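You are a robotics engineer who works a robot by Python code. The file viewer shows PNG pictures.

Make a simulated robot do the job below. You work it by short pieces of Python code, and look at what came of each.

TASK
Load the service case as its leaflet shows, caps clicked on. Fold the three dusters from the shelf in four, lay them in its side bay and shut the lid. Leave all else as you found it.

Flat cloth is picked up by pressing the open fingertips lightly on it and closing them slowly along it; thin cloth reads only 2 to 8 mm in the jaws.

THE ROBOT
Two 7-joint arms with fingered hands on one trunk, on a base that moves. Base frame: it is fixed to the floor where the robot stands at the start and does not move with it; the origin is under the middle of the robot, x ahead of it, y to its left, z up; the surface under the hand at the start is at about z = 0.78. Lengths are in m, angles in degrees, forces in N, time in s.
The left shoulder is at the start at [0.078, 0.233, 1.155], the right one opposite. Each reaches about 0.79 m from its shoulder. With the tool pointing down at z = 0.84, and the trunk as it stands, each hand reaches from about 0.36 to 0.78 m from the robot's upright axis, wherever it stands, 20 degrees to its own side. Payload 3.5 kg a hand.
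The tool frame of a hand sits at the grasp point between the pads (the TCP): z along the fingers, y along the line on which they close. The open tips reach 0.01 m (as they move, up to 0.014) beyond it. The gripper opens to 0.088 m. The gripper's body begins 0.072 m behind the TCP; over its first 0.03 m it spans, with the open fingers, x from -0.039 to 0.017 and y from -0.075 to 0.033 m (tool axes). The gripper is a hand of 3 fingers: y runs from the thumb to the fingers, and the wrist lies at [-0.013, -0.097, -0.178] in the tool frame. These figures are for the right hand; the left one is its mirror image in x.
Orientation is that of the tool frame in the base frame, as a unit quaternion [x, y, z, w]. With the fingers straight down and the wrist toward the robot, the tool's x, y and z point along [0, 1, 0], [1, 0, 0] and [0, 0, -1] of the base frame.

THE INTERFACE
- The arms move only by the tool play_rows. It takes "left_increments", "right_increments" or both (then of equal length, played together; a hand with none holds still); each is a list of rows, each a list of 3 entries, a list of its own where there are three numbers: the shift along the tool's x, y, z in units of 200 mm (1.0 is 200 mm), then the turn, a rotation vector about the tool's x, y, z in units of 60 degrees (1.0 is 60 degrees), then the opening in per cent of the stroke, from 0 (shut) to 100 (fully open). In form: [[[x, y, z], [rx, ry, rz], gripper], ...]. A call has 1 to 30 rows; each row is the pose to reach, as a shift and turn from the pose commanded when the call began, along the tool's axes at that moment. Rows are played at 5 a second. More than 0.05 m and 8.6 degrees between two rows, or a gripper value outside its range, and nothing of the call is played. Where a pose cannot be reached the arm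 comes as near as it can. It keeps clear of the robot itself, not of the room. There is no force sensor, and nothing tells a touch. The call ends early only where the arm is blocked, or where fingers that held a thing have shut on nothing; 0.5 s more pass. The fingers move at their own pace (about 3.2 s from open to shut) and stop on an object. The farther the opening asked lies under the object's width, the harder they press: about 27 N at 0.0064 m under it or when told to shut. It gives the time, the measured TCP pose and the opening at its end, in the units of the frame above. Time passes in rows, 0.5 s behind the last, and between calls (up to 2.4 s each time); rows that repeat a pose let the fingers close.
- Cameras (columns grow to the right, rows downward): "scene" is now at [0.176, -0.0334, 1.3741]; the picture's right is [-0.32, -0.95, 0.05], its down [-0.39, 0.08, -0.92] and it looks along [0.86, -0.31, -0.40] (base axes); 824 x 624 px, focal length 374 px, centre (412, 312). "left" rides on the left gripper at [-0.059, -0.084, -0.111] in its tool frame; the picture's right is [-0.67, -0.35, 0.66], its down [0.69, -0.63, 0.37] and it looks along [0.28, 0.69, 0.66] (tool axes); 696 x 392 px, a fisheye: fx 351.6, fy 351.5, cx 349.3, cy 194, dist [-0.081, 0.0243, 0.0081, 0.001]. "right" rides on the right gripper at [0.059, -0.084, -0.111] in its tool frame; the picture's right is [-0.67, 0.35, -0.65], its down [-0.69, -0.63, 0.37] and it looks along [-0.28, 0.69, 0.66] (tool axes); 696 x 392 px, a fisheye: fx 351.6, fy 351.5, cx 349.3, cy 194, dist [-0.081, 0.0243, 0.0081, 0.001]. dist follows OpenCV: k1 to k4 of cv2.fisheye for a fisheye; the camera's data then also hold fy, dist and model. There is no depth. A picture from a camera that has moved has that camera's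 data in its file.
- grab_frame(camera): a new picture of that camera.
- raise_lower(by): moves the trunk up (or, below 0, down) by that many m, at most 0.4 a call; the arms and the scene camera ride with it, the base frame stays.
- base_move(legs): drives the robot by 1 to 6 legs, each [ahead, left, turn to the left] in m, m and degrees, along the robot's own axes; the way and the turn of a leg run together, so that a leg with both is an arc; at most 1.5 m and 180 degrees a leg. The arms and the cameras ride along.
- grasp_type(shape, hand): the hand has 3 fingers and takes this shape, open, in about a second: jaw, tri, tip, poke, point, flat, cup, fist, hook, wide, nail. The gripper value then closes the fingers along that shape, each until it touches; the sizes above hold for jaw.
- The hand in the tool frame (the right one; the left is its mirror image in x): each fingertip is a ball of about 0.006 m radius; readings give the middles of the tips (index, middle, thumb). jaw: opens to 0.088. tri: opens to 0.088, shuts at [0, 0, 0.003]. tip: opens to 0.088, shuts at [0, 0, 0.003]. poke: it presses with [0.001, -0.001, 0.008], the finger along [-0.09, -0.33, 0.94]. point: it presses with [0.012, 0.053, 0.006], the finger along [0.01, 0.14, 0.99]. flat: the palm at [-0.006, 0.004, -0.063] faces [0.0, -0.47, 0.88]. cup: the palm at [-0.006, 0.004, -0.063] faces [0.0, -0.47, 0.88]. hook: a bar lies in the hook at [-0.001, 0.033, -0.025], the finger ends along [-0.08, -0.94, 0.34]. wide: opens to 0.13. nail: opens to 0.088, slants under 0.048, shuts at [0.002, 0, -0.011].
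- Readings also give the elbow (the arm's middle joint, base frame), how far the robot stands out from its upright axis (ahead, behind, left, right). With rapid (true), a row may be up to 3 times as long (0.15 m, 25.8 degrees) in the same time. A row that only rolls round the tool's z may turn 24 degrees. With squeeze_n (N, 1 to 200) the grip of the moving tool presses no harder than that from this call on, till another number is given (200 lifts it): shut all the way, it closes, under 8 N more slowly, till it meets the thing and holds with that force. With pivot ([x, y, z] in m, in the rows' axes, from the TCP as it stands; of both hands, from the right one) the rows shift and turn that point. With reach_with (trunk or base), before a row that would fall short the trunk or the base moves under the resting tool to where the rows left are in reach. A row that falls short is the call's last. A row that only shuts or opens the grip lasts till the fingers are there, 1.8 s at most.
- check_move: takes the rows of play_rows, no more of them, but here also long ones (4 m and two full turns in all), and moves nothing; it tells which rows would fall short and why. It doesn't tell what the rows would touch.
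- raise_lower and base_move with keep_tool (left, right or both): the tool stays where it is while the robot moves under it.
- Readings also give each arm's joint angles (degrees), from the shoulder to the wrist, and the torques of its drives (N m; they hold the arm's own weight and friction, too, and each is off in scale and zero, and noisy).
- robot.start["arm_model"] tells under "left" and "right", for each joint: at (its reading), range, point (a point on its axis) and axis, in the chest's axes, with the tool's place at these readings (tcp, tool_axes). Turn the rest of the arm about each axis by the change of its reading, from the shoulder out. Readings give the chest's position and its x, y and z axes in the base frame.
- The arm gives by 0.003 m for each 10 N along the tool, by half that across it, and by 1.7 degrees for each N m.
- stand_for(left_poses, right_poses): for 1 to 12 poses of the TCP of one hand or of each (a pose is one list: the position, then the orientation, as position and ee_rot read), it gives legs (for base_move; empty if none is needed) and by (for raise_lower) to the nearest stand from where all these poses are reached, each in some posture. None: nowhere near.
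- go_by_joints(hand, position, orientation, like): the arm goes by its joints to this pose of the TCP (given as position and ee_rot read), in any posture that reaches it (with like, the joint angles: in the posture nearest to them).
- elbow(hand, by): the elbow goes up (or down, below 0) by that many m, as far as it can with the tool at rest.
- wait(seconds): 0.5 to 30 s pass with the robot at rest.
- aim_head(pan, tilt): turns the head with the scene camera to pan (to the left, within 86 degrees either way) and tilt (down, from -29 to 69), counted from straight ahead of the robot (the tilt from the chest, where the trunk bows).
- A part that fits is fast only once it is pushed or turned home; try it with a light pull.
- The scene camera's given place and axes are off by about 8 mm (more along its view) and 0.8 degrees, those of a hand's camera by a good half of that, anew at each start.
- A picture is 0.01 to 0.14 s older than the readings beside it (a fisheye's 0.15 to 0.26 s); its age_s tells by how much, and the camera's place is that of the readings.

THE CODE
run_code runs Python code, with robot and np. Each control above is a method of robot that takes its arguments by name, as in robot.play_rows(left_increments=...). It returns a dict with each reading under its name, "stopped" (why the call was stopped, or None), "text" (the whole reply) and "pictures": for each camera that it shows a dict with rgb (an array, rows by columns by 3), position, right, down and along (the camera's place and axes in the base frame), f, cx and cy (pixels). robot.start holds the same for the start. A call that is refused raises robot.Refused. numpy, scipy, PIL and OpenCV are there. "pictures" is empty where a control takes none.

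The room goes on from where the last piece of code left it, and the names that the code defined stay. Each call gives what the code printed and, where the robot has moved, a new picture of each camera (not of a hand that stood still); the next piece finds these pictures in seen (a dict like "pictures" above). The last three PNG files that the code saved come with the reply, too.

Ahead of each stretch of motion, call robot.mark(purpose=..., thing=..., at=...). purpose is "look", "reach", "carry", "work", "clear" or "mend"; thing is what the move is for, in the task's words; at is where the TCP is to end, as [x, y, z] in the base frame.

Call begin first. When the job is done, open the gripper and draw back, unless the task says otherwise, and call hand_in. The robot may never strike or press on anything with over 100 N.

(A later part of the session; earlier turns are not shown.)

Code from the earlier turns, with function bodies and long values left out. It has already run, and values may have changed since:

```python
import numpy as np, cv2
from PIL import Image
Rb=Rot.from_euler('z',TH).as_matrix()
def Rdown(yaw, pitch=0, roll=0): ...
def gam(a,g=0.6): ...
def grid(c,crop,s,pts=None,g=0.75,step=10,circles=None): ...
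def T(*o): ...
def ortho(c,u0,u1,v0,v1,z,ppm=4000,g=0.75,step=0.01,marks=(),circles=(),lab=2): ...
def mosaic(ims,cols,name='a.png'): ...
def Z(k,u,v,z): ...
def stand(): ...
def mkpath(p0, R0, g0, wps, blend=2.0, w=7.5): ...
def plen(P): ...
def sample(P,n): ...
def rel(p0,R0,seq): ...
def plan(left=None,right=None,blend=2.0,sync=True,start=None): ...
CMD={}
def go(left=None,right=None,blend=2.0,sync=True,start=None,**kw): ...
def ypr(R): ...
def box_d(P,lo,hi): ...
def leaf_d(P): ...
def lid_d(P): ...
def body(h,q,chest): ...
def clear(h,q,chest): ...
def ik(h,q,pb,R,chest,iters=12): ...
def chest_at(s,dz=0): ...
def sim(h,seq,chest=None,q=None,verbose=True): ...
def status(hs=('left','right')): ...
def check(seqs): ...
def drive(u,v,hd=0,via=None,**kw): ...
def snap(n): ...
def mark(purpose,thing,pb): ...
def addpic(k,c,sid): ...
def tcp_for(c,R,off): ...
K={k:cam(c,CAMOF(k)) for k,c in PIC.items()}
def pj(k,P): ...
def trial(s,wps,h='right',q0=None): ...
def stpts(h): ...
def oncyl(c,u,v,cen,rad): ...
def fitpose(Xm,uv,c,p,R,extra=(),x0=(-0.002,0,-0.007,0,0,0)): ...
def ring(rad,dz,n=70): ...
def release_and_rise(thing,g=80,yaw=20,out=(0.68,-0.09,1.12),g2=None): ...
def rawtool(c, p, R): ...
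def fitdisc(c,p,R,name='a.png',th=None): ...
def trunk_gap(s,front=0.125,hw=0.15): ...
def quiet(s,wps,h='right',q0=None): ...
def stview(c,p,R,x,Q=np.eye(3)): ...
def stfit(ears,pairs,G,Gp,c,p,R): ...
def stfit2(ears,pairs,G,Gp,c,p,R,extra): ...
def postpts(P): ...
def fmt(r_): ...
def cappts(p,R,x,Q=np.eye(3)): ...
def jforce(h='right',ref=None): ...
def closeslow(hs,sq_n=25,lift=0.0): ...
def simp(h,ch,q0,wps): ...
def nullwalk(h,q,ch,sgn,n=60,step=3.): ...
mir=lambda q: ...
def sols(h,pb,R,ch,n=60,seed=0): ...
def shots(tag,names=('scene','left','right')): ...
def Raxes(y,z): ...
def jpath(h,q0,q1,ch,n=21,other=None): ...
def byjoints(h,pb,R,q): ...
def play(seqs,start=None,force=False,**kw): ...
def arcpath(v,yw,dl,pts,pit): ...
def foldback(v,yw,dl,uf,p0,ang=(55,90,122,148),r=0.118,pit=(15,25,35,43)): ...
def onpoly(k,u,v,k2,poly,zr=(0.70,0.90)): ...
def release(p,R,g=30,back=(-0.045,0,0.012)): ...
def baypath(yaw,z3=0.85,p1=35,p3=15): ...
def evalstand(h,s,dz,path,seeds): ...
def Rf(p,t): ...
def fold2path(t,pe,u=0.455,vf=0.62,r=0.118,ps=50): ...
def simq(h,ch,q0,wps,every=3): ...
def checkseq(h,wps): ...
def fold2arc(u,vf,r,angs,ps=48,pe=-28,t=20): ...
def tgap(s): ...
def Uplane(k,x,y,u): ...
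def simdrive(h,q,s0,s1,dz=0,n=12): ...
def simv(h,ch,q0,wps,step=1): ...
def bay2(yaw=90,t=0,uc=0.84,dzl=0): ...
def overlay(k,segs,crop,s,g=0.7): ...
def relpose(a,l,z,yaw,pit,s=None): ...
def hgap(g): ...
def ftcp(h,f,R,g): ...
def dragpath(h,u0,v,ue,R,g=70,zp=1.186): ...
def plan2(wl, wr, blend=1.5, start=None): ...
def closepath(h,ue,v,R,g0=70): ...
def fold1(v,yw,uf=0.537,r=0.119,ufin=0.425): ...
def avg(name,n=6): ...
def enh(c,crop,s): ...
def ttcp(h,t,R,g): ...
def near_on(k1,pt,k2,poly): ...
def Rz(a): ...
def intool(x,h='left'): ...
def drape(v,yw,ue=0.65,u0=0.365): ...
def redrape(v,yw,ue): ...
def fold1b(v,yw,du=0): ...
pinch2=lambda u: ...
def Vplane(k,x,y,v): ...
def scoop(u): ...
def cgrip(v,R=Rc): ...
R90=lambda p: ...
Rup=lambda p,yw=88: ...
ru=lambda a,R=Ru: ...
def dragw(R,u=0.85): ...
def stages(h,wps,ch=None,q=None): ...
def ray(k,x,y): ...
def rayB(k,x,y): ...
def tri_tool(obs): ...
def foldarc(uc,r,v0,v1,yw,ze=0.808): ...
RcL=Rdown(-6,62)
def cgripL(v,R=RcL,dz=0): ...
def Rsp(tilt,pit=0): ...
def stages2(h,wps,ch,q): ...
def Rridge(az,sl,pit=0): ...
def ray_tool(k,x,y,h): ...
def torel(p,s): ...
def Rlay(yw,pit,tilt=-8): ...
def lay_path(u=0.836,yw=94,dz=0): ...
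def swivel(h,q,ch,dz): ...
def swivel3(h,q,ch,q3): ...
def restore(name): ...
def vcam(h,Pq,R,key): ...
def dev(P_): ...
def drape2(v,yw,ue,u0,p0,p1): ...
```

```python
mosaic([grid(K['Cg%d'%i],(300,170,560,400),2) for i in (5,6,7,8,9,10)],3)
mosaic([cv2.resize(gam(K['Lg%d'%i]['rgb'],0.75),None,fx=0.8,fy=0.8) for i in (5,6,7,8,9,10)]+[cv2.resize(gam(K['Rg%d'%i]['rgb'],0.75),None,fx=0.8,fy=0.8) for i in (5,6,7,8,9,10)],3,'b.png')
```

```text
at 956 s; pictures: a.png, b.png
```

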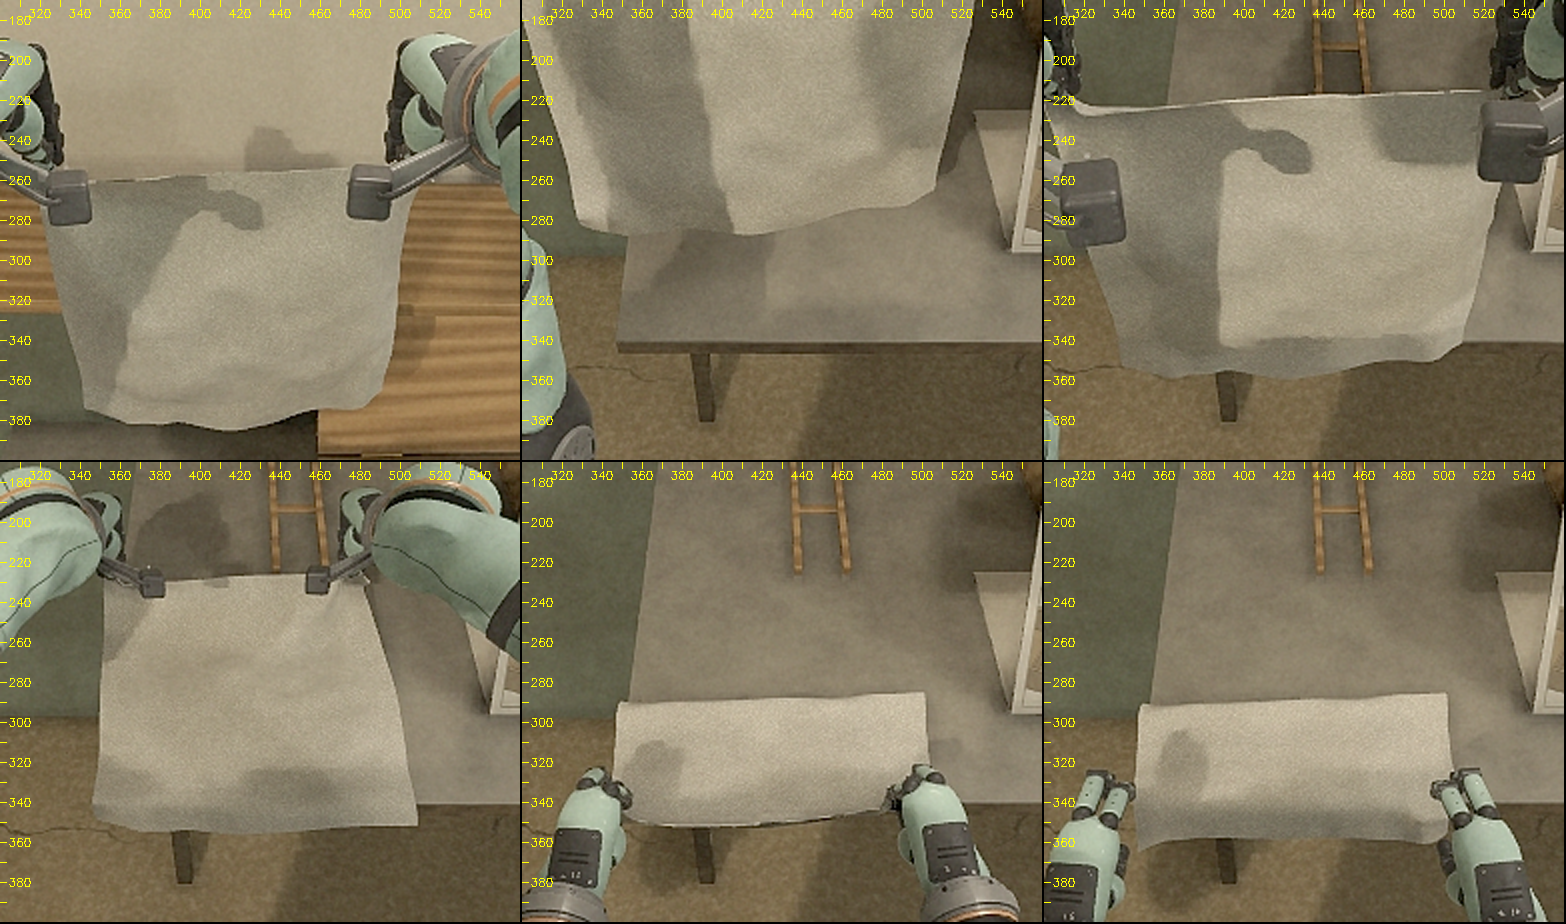

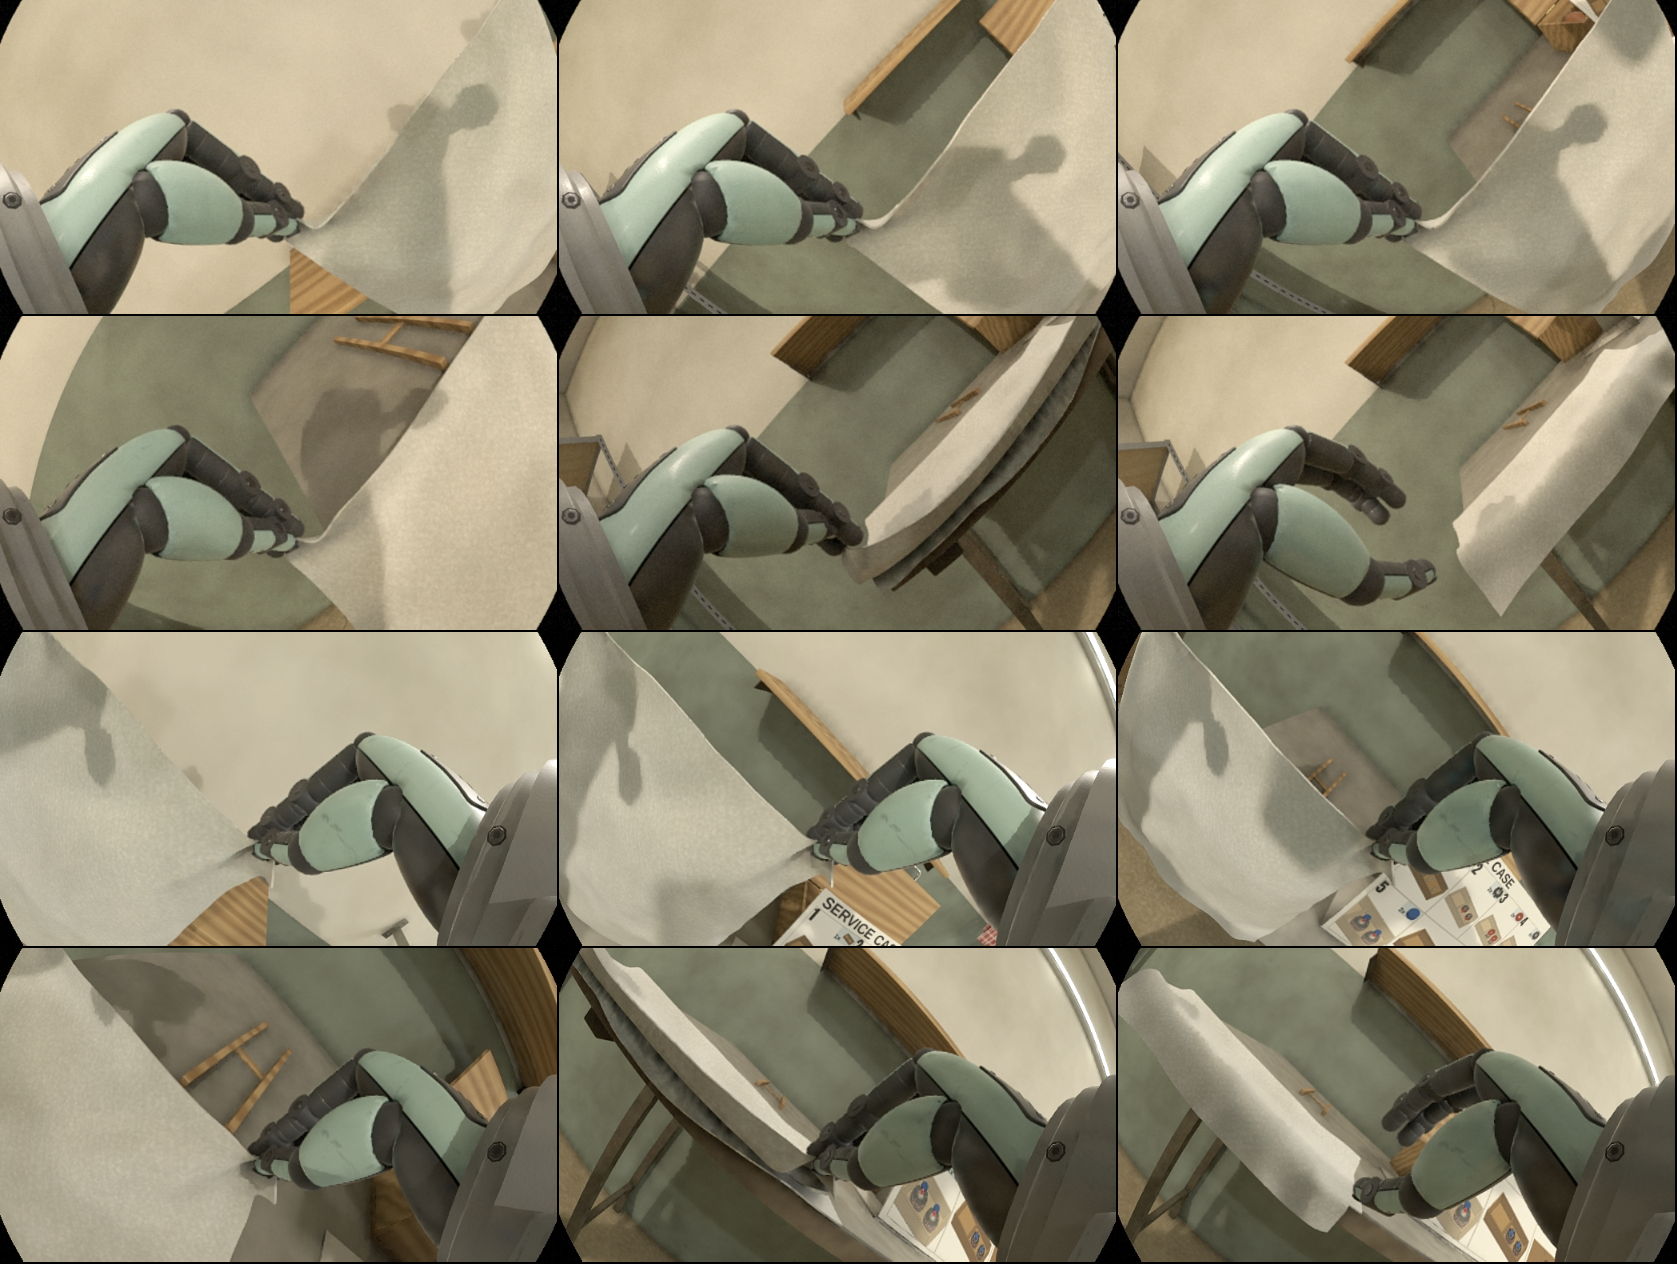

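```python
mosaic([grid(K['Lg9'],(340,0,696,360),2.3 if False else 2,g=0.55),grid(K['Rg9'],(0,0,380,360),2,g=0.55),grid(K['Cg8'],(335,310,520,370),4),grid(K['Cg9'],(335,310,520,370),4)],2)
for x,y in ((347,349),(370,354),(400,354),(425,355),(450,354),(480,352),(508,351)):
    print(x,Z('Cg8',x,y,0.781).round(4),Z('Cg8',x,y,0.77).round(4))
print([Z('Cg6',x,y,0.78).round(4) for x,y in ((348,341),(425,341),(500,340.5))])
```

```text
347 [0.4017 0.7331 0.781 ] [0.408  0.7352 0.77  ]
370 [0.3915 0.6939 0.781 ] [0.3976 0.6953 0.77  ]
400 [0.3906 0.6439 0.781 ] [0.3967 0.6443 0.77  ]
425 [0.388  0.6024 0.781 ] [0.3941 0.6019 0.77  ]
450 [0.3892 0.5608 0.781 ] [0.3953 0.5595 0.77  ]
480 [0.3922 0.5105 0.781 ] [0.3983 0.5082 0.77  ]
508 [0.3933 0.4636 0.781 ] [0.3995 0.4603 0.77  ]
[array([0.4178, 0.7327, 0.78  ]), array([0.4156, 0.601 , 0.78  ]), array([0.4144, 0.4729, 0.78  ])]
at 956 s; pictures: a.png
```

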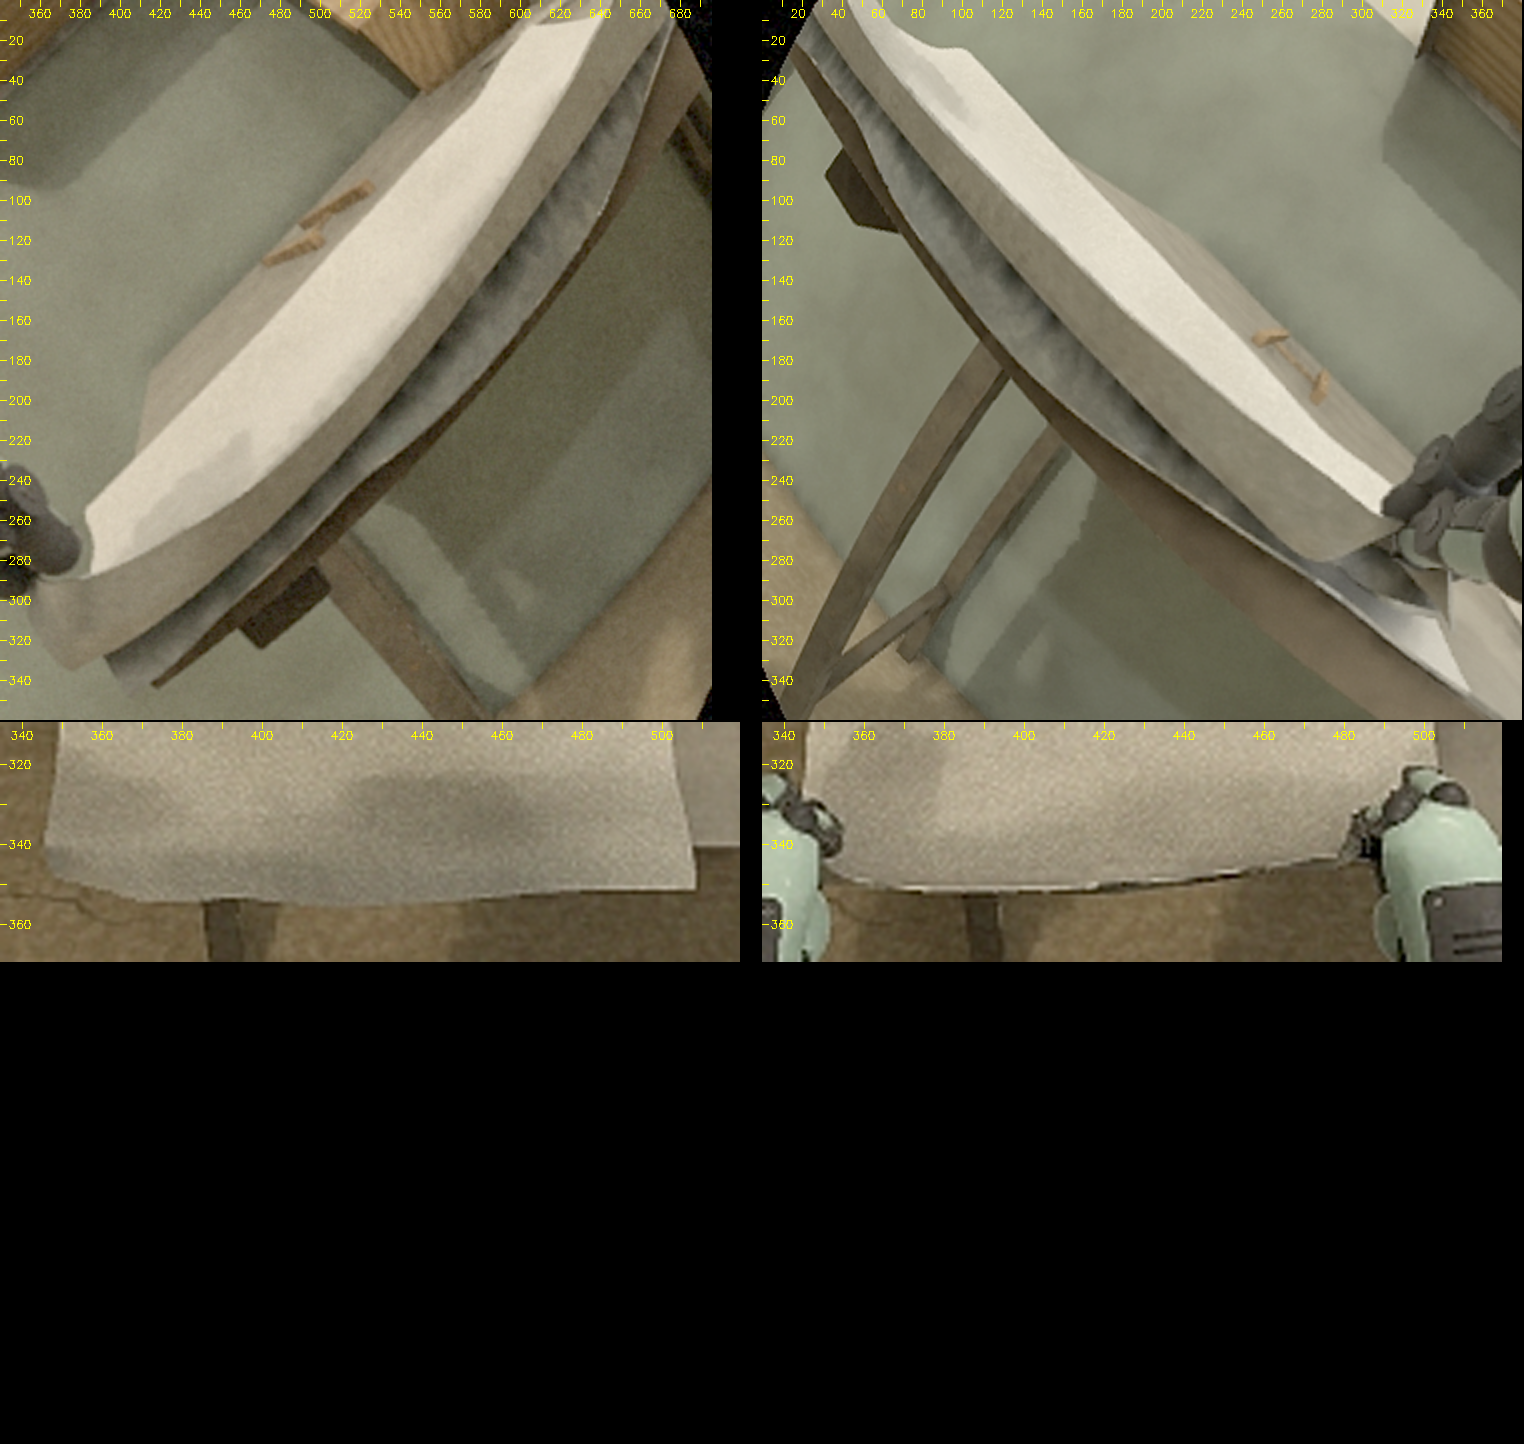

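```python
import linecache
mosaic([ortho(K['Cp%d'%i],0.34,0.58,0.42,0.78,0.785,ppm=1500,g=0.7) for i in (20,21,22,23,24,25)],3)
mosaic([cv2.resize(gam(K[k]['rgb'],0.7),None,fx=0.8,fy=0.8) for k in ('Lp21','Lp22','Lp23','Lp24','Lp25','Lp26','Rp21','Rp22','Rp23','Rp24','Rp25','Rp26')],3,'b.png')
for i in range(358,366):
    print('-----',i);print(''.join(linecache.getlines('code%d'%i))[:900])
```

```text
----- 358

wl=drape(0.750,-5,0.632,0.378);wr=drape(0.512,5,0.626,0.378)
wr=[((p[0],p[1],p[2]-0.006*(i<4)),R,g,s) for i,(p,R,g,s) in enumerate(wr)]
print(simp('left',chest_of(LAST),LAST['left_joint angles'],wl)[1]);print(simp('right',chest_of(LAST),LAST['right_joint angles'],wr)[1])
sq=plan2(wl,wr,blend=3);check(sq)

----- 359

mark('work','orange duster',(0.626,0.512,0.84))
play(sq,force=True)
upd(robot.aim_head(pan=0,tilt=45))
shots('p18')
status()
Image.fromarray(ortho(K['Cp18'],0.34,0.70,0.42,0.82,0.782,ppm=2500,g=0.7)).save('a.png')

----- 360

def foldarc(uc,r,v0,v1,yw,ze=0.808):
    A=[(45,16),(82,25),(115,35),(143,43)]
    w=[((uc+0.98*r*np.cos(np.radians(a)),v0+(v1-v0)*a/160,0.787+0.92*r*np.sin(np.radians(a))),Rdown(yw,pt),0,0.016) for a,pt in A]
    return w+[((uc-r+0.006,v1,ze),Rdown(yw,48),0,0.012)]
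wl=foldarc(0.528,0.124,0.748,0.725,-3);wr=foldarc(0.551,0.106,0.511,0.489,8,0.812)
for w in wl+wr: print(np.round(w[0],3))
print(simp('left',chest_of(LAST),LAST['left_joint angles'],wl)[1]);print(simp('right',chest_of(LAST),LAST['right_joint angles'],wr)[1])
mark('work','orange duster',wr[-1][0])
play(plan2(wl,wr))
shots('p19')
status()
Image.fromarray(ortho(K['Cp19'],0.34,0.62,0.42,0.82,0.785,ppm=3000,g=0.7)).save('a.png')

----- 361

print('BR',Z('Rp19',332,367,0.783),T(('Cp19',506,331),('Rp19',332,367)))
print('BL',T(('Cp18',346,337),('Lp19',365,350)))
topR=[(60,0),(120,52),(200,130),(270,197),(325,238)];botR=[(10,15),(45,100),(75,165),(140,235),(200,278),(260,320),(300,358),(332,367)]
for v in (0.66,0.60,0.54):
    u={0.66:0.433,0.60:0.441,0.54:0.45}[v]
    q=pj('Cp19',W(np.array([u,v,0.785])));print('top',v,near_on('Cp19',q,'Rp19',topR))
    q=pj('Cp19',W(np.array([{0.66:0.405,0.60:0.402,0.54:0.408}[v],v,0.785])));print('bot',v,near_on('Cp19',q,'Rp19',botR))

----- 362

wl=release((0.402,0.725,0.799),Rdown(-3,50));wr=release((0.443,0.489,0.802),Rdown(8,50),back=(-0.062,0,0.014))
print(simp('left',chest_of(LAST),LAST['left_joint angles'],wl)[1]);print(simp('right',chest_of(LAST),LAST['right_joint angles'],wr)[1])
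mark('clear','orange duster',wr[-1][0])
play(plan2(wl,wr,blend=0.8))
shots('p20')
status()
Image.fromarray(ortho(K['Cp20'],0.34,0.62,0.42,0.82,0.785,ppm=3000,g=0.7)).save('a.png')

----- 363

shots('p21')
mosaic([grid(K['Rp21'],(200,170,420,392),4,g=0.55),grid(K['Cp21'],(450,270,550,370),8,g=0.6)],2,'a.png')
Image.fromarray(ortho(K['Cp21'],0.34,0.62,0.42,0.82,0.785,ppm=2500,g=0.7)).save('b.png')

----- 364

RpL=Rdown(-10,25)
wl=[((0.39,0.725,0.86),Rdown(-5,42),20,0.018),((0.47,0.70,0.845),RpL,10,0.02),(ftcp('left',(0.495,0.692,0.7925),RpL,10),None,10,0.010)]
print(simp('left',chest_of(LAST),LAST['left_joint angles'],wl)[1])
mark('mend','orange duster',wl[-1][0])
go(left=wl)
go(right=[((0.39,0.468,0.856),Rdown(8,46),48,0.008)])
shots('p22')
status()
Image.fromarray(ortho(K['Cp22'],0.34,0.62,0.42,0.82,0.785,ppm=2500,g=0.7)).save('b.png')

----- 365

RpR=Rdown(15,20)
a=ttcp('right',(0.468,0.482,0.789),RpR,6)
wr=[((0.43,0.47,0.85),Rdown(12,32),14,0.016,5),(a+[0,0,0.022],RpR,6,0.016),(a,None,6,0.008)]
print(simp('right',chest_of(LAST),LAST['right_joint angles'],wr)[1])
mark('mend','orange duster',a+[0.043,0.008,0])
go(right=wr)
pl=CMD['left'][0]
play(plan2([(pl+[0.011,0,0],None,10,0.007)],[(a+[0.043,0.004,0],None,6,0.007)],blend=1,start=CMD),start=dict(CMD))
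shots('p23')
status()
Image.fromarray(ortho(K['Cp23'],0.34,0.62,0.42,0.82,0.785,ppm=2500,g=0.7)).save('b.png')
at 956 s; pictures: a.png, b.png
```

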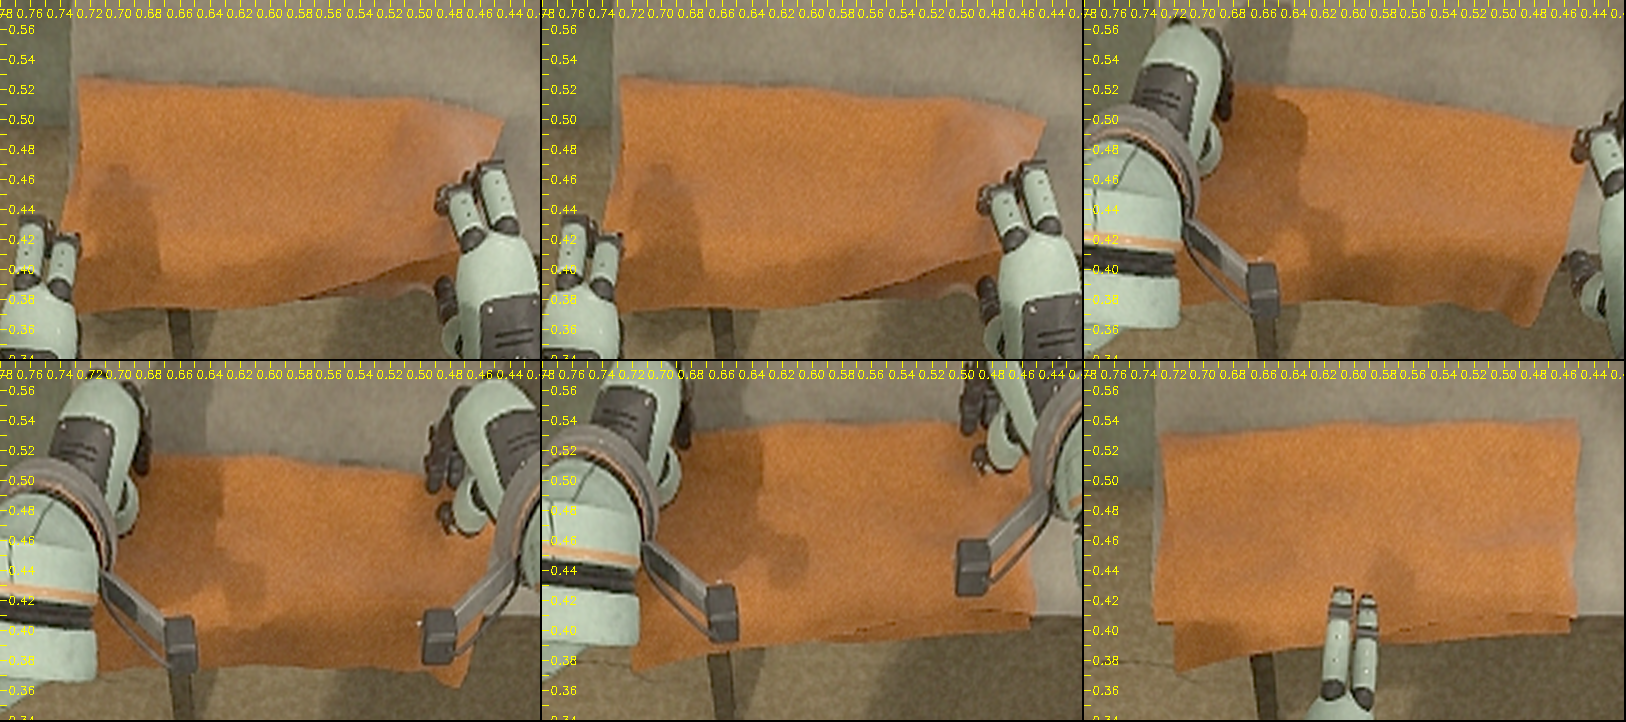

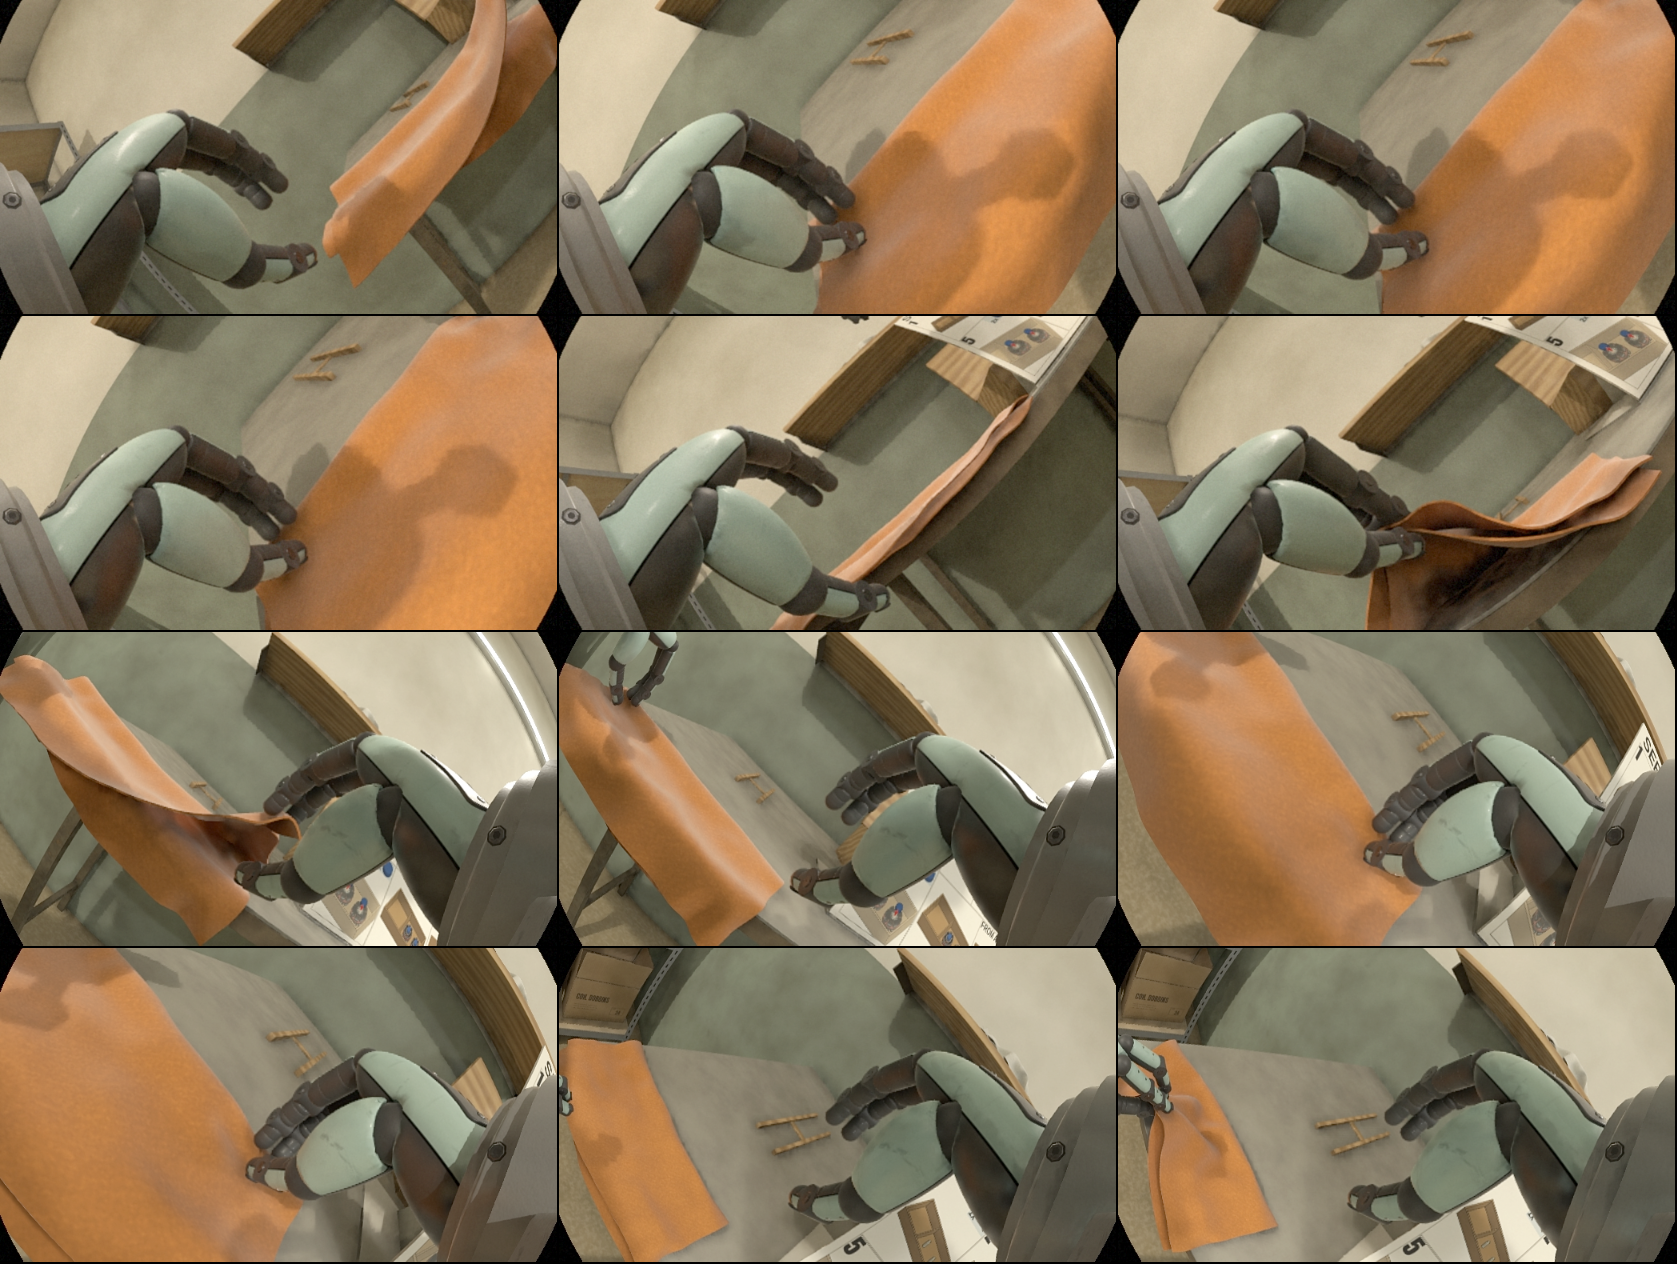

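```python
RpL=Rdown(-12,30);RpR=Rdown(15,30)
def rub(h,u0,du,v,R,g=38,z=0.789):
    f=lambda u,zz:ttcp(h,(u,v,zz),R,g)
    return [(f(u0-0.008,z+0.03),R,g,0.018),(f(u0,z+0.008),R,g,0.009),(f(u0,z),R,g,0.005),(f(u0+du,z),R,g,0.006)]
wl=rub('left',0.462,0.029,0.685,RpL);wr=rub('right',0.466,0.021,0.515,RpR)
stages('left',wl);stages('right',wr)
mark('mend','gray duster',wl[-1][0])
x=play(plan2(wl,wr,blend=0.7))
shots('g12')
status()
Image.fromarray(ortho(K['Cg12'],0.34,0.62,0.42,0.82,0.785,ppm=2500,g=0.7)).save('a.png')
```

```text
[0.473 0.681 0.833] err 0.0001 ext 0.392 dq 7 margin J4 19 leaf 0.311 lid 0.640 shelf 0.478 table 0.082 case 0.497 q [ 33  24 -41 108   5 -70  72] elb [0.14 0.96 0.88]
[0.481 0.681 0.811] err 0.0002 ext 0.409 dq 2 margin J4 36 leaf 0.301 lid 0.634 shelf 0.478 table 0.062 case 0.492 q [ 33  24 -42 103   2 -65  73] elb [0.14 0.95 0.88]
[0.481 0.681 0.803] err 0.0000 ext 0.414 dq 1 margin J4 41 leaf 0.299 lid 0.634 shelf 0.483 table 0.054 case 0.492 q [ 33  24 -43 102   0 -64  73] elb [0.14 0.95 0.88]
[0.51  0.681 0.803] err 0.0001 ext 0.436 dq 1 margin J4 42 leaf 0.285 lid 0.612 shelf 0.464 table 0.054 case 0.475 q [ 37  24 -43  96   1 -60  73] elb [0.16 0.95 0.89]
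[0.476 0.52  0.833] err 0.0002 ext 0.380 dq 7 margin J4 20 leaf 0.142 lid 0.528 shelf 0.473 table 0.079 case 0.348 q [ 41  45 -53 111   9 -62  85] elb [0.16 0.22 0.95]
[0.484 0.52  0.811] err 0.0001 ext 0.398 dq 2 margin J4 33 leaf 0.129 lid 0.520 shelf 0.474 table 0.062 case 0.341 q [ 41  43 -54 106   5 -58  86] elb [0.16 0.22 0.94]
[0.484 0.52  0.803] err 0.0000 ext 0.402 dq 1 margin J4 38 leaf 0.126 lid 0.520 shelf 0.479 table 0.054 case 0.341 q [ 40  42 -54 105   4 -57  86] elb [0.16 0.23 0.94]
[0.505 0.52  0.803] err 0.0001 ext 0.419 dq 1 margin J4 39 leaf 0.114 lid 0.501 shelf 0.466 table 0.054 case 0.324 q [ 43  41 -54 101   4 -54  85] elb [0.17 0.23 0.94]
t 959.7 stand [-0.0753  0.6278 -0.1   ] travel [-0.211, 0.243] out [0.62, 0.26, 0.39, 0.47]
left [0.5097 0.6807 0.8026] ypr [-12.5  30.    0.5] gap 0.0348 elbow [0.1557 0.948  0.886 ] q [36.4, 23.3, -42.1, 97.1, 1.4, -60.7, 71.5]
   tips [[-0.0042, 0.0228, 0.0033], [0.0087, 0.0223, 0.0031], [-0.0006, -0.023, 0.0023]] {'leaf': 0.287, 'lid': 0.614, 'shelf': 0.464, 'table': 0.056, 'case': 0.476}
right [0.5054 0.5194 0.8036] ypr [15.1 30.1  0.1] gap 0.0328 elbow [0.1707 0.2314 0.944 ] q [42.6, 41.8, -54.1, 101.9, 4.3, -54.2, 85.5]
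   tips [[0.0043, 0.0221, 0.0035], [-0.0088, 0.0228, 0.0029], [0.0003, -0.023, 0.003]] {'leaf': 0.116, 'lid': 0.503, 'shelf': 0.466, 'table': 0.057, 'case': 0.326}
at 960 s; pictures: scene, right, left, a.png
```

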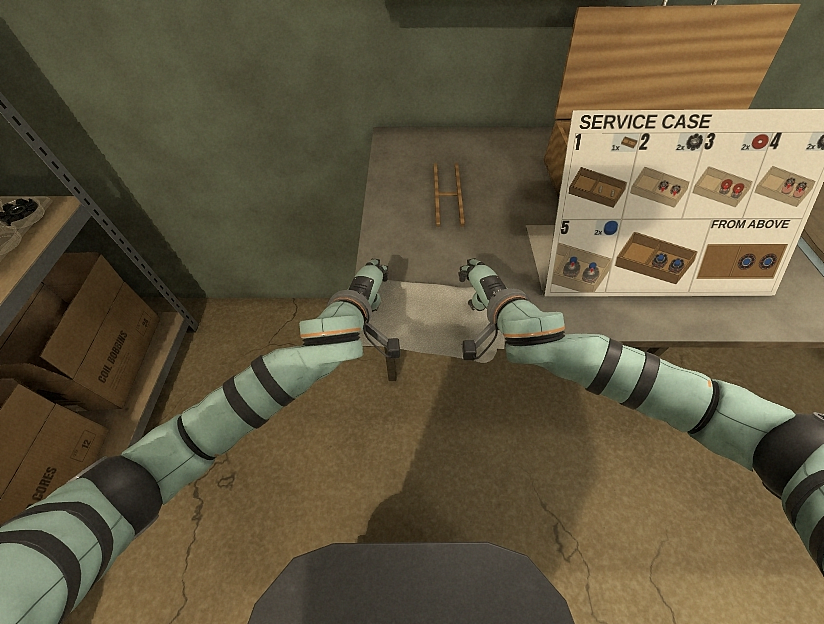

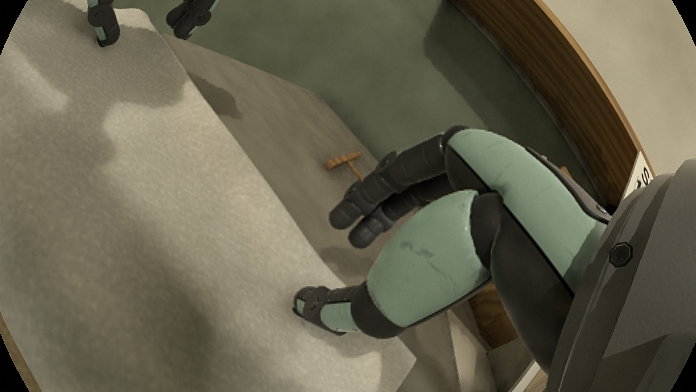

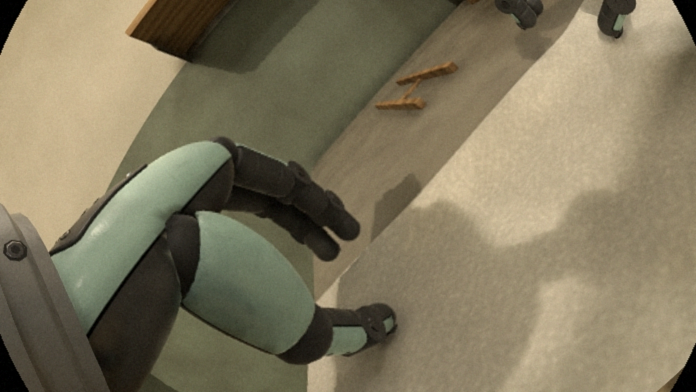

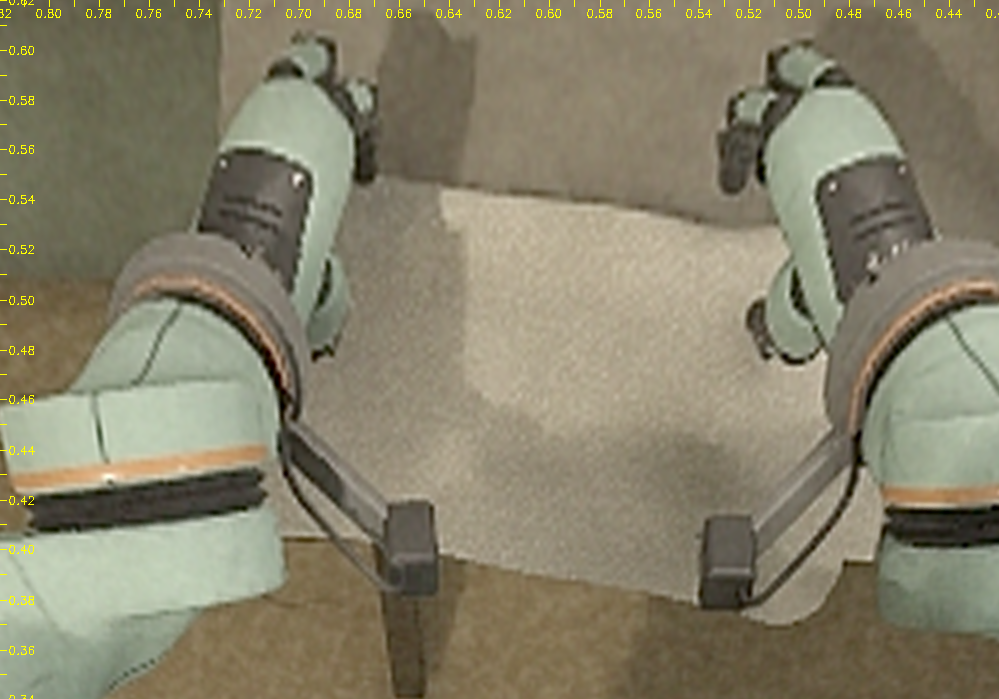

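```python
mosaic([ortho(K[k],0.35,0.58,0.44,0.76,0.785,ppm=2500,g=0.7) for k in ('Cg8','Cg11','Cg12')]+[ortho(K['Rg12'],0.35,0.58,0.44,0.76,0.785,ppm=2500,g=0.6)],2)
Image.fromarray(grid(K['Cg12'],(350,260,520,375),7,g=0.7)).save('b.png')
print(T(('Cg12',425,283),('Rg12',230,130)))
for x,y in ((395,281),(425,283),(460,287)):
    print(near_on('Cg12',(x,y),'Rg12',[(150,35),(185,70),(230,130),(290,212),(330,270),(415,358)]))
for x,y in ((395,288),(425,287),(460,286)):
    print(near_on('Cg11',(x,y),'Rg11',[(97,55),(130,91),(200,167),(250,214),(303,262)]))
```

```text
(array([0.5279, 0.5992, 0.7978]), array([0.0016, 0.0016]))
(np.float64(0.0001), array([0.5381, 0.6536, 0.794 ]), array([186.125,  71.5  ]))
(np.float64(0.0001), array([0.5313, 0.5977, 0.7953]), array([234.5 , 136.15]))
(np.float64(0.0002), array([0.5213, 0.5337, 0.7943]), array([306. , 235.2]))
(np.float64(0.0001), array([0.5205, 0.6533, 0.794 ]), array([147.5, 110. ]))
(np.float64(0.0001), array([0.522 , 0.5979, 0.7938]), array([186. , 151.8]))
(np.float64(0.0001), array([0.5224, 0.5335, 0.7948]), array([237.5 , 202.25]))
at 960 s; pictures: a.png, b.png
```

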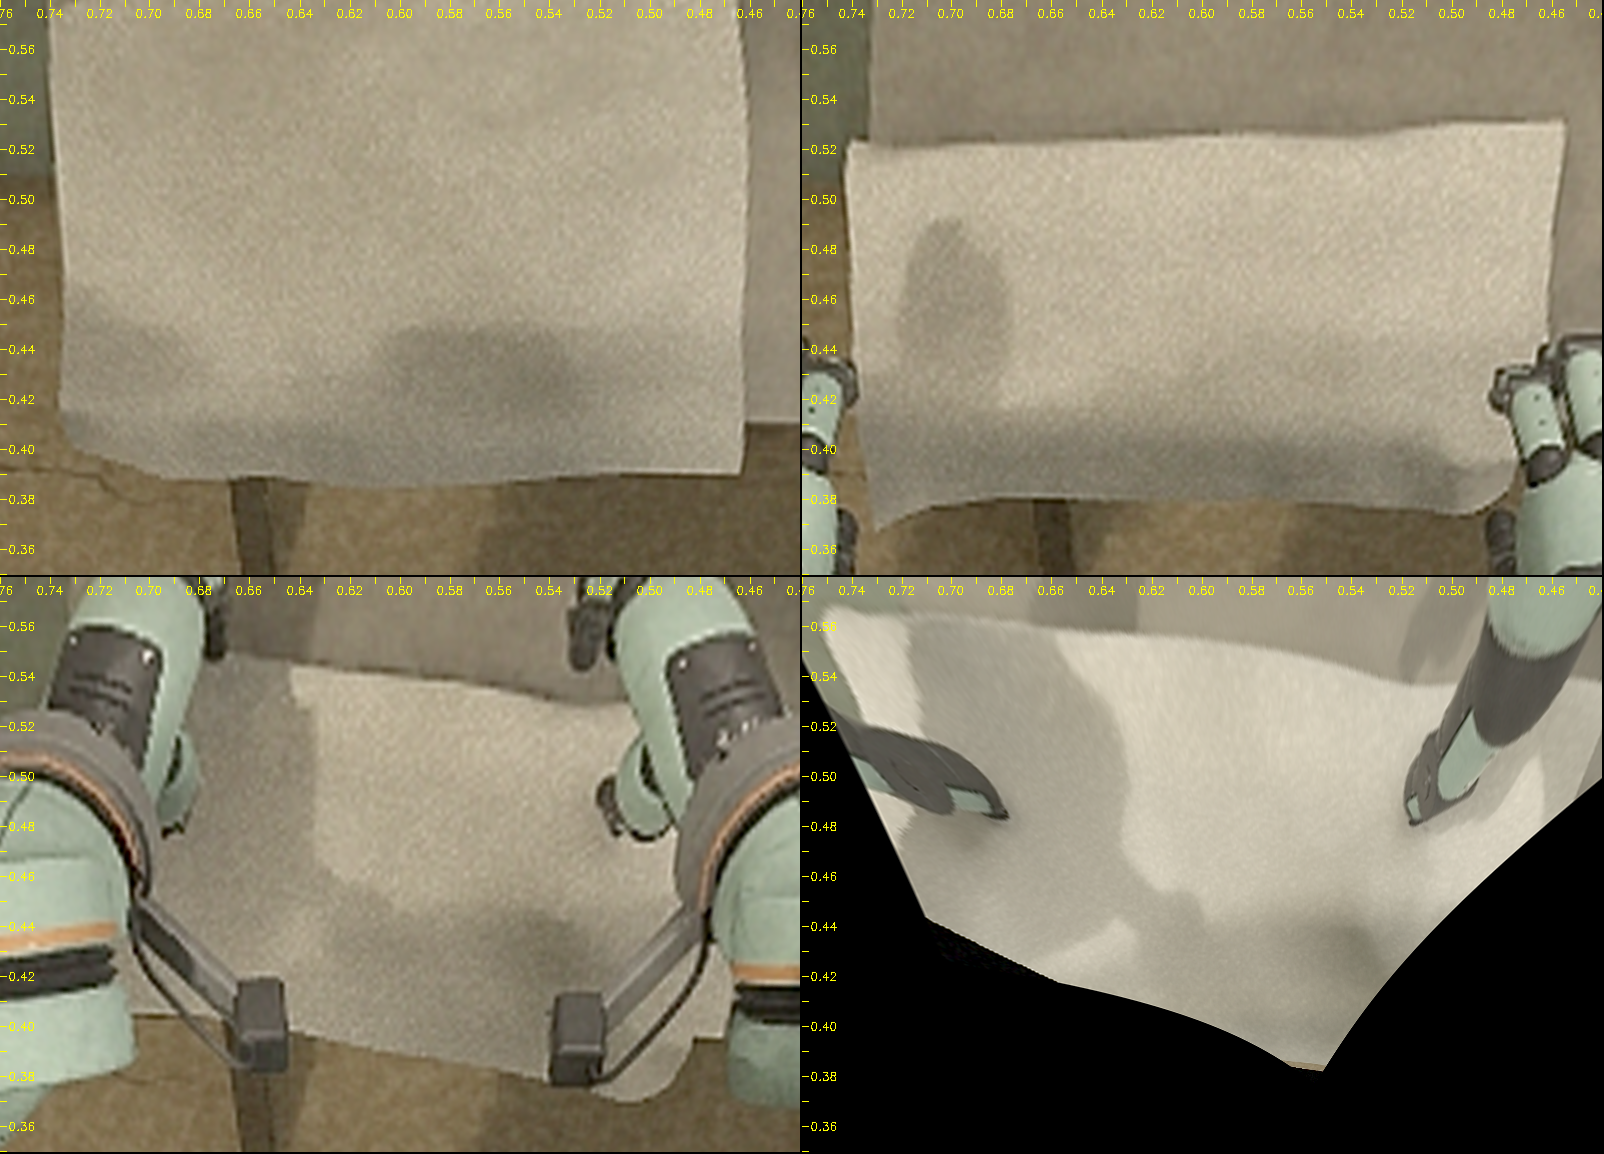

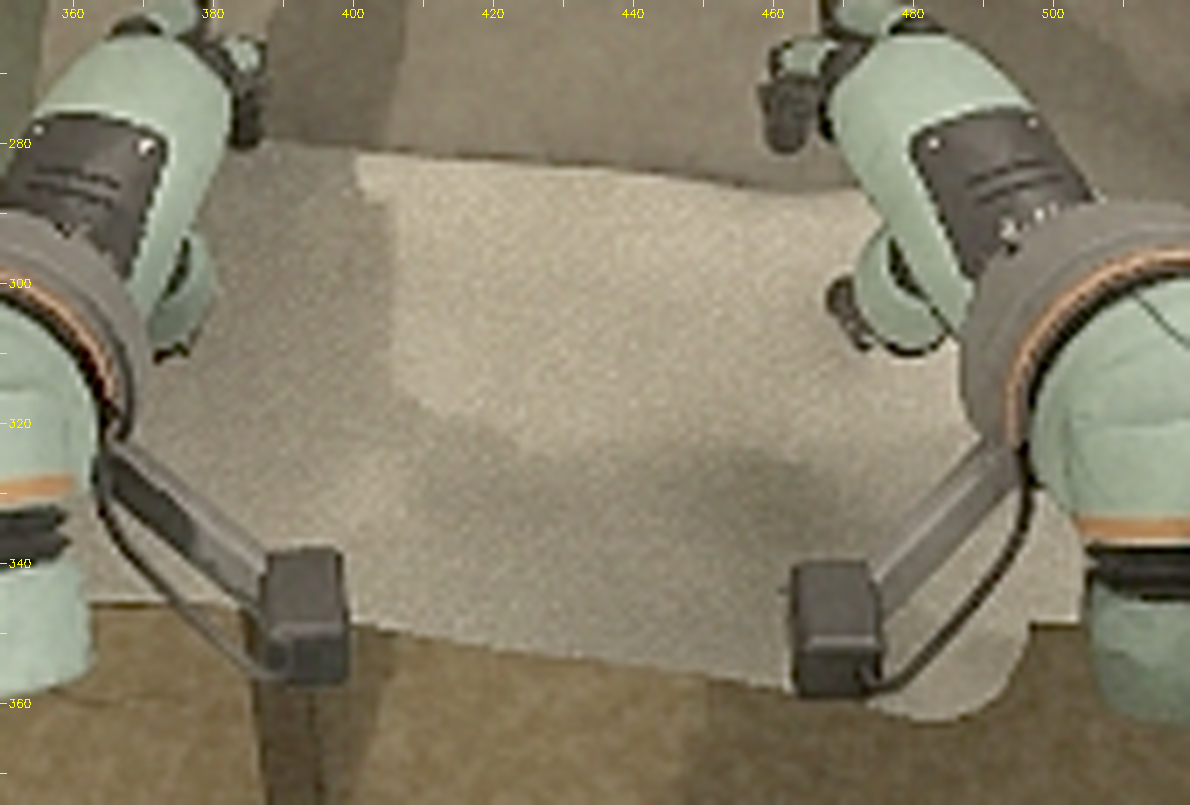

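```python
p=CMD['right'][0]
mark('mend','gray duster',p+[0.024,-0.003,-0.0012])
x=go(right=[(p+[0,0,-0.0012],RpR,38,0.004,1),(p+[0.023,-0.003,-0.0012],RpR,38,0.006)],blend=0.4,start={'right':CMD['right']})
shots('g13')
status()
Image.fromarray(ortho(K['Cg13'],0.35,0.58,0.44,0.76,0.785,ppm=3000,g=0.7)).save('a.png')
```

```text
t 961.2 stand [-0.0753  0.6278 -0.1   ] travel [-0.211, 0.243] out [0.64, 0.26, 0.39, 0.46]
left [0.5098 0.681  0.8026] ypr [-12.5  30.    0.5] gap 0.0334 elbow [0.1557 0.948  0.886 ] q [36.4, 23.3, -42.1, 97.2, 1.4, -60.7, 71.5]
   tips [[-0.0042, 0.0228, 0.0033], [0.0087, 0.0223, 0.0031], [-0.0006, -0.023, 0.0023]] {'leaf': 0.287, 'lid': 0.613, 'shelf': 0.464, 'table': 0.056, 'case': 0.476}
right [0.5288 0.5171 0.803 ] ypr [15.1 30.1  0. ] gap 0.033 elbow [0.1831 0.2386 0.949 ] q [45.2, 40.8, -54.2, 96.6, 5.0, -50.4, 83.9]
   tips [[0.0043, 0.0221, 0.0035], [-0.0088, 0.0228, 0.0029], [0.0002, -0.0234, 0.0021]] {'leaf': 0.101, 'lid': 0.481, 'shelf': 0.448, 'table': 0.056, 'case': 0.306}
at 961 s; pictures: scene, right, a.png
```

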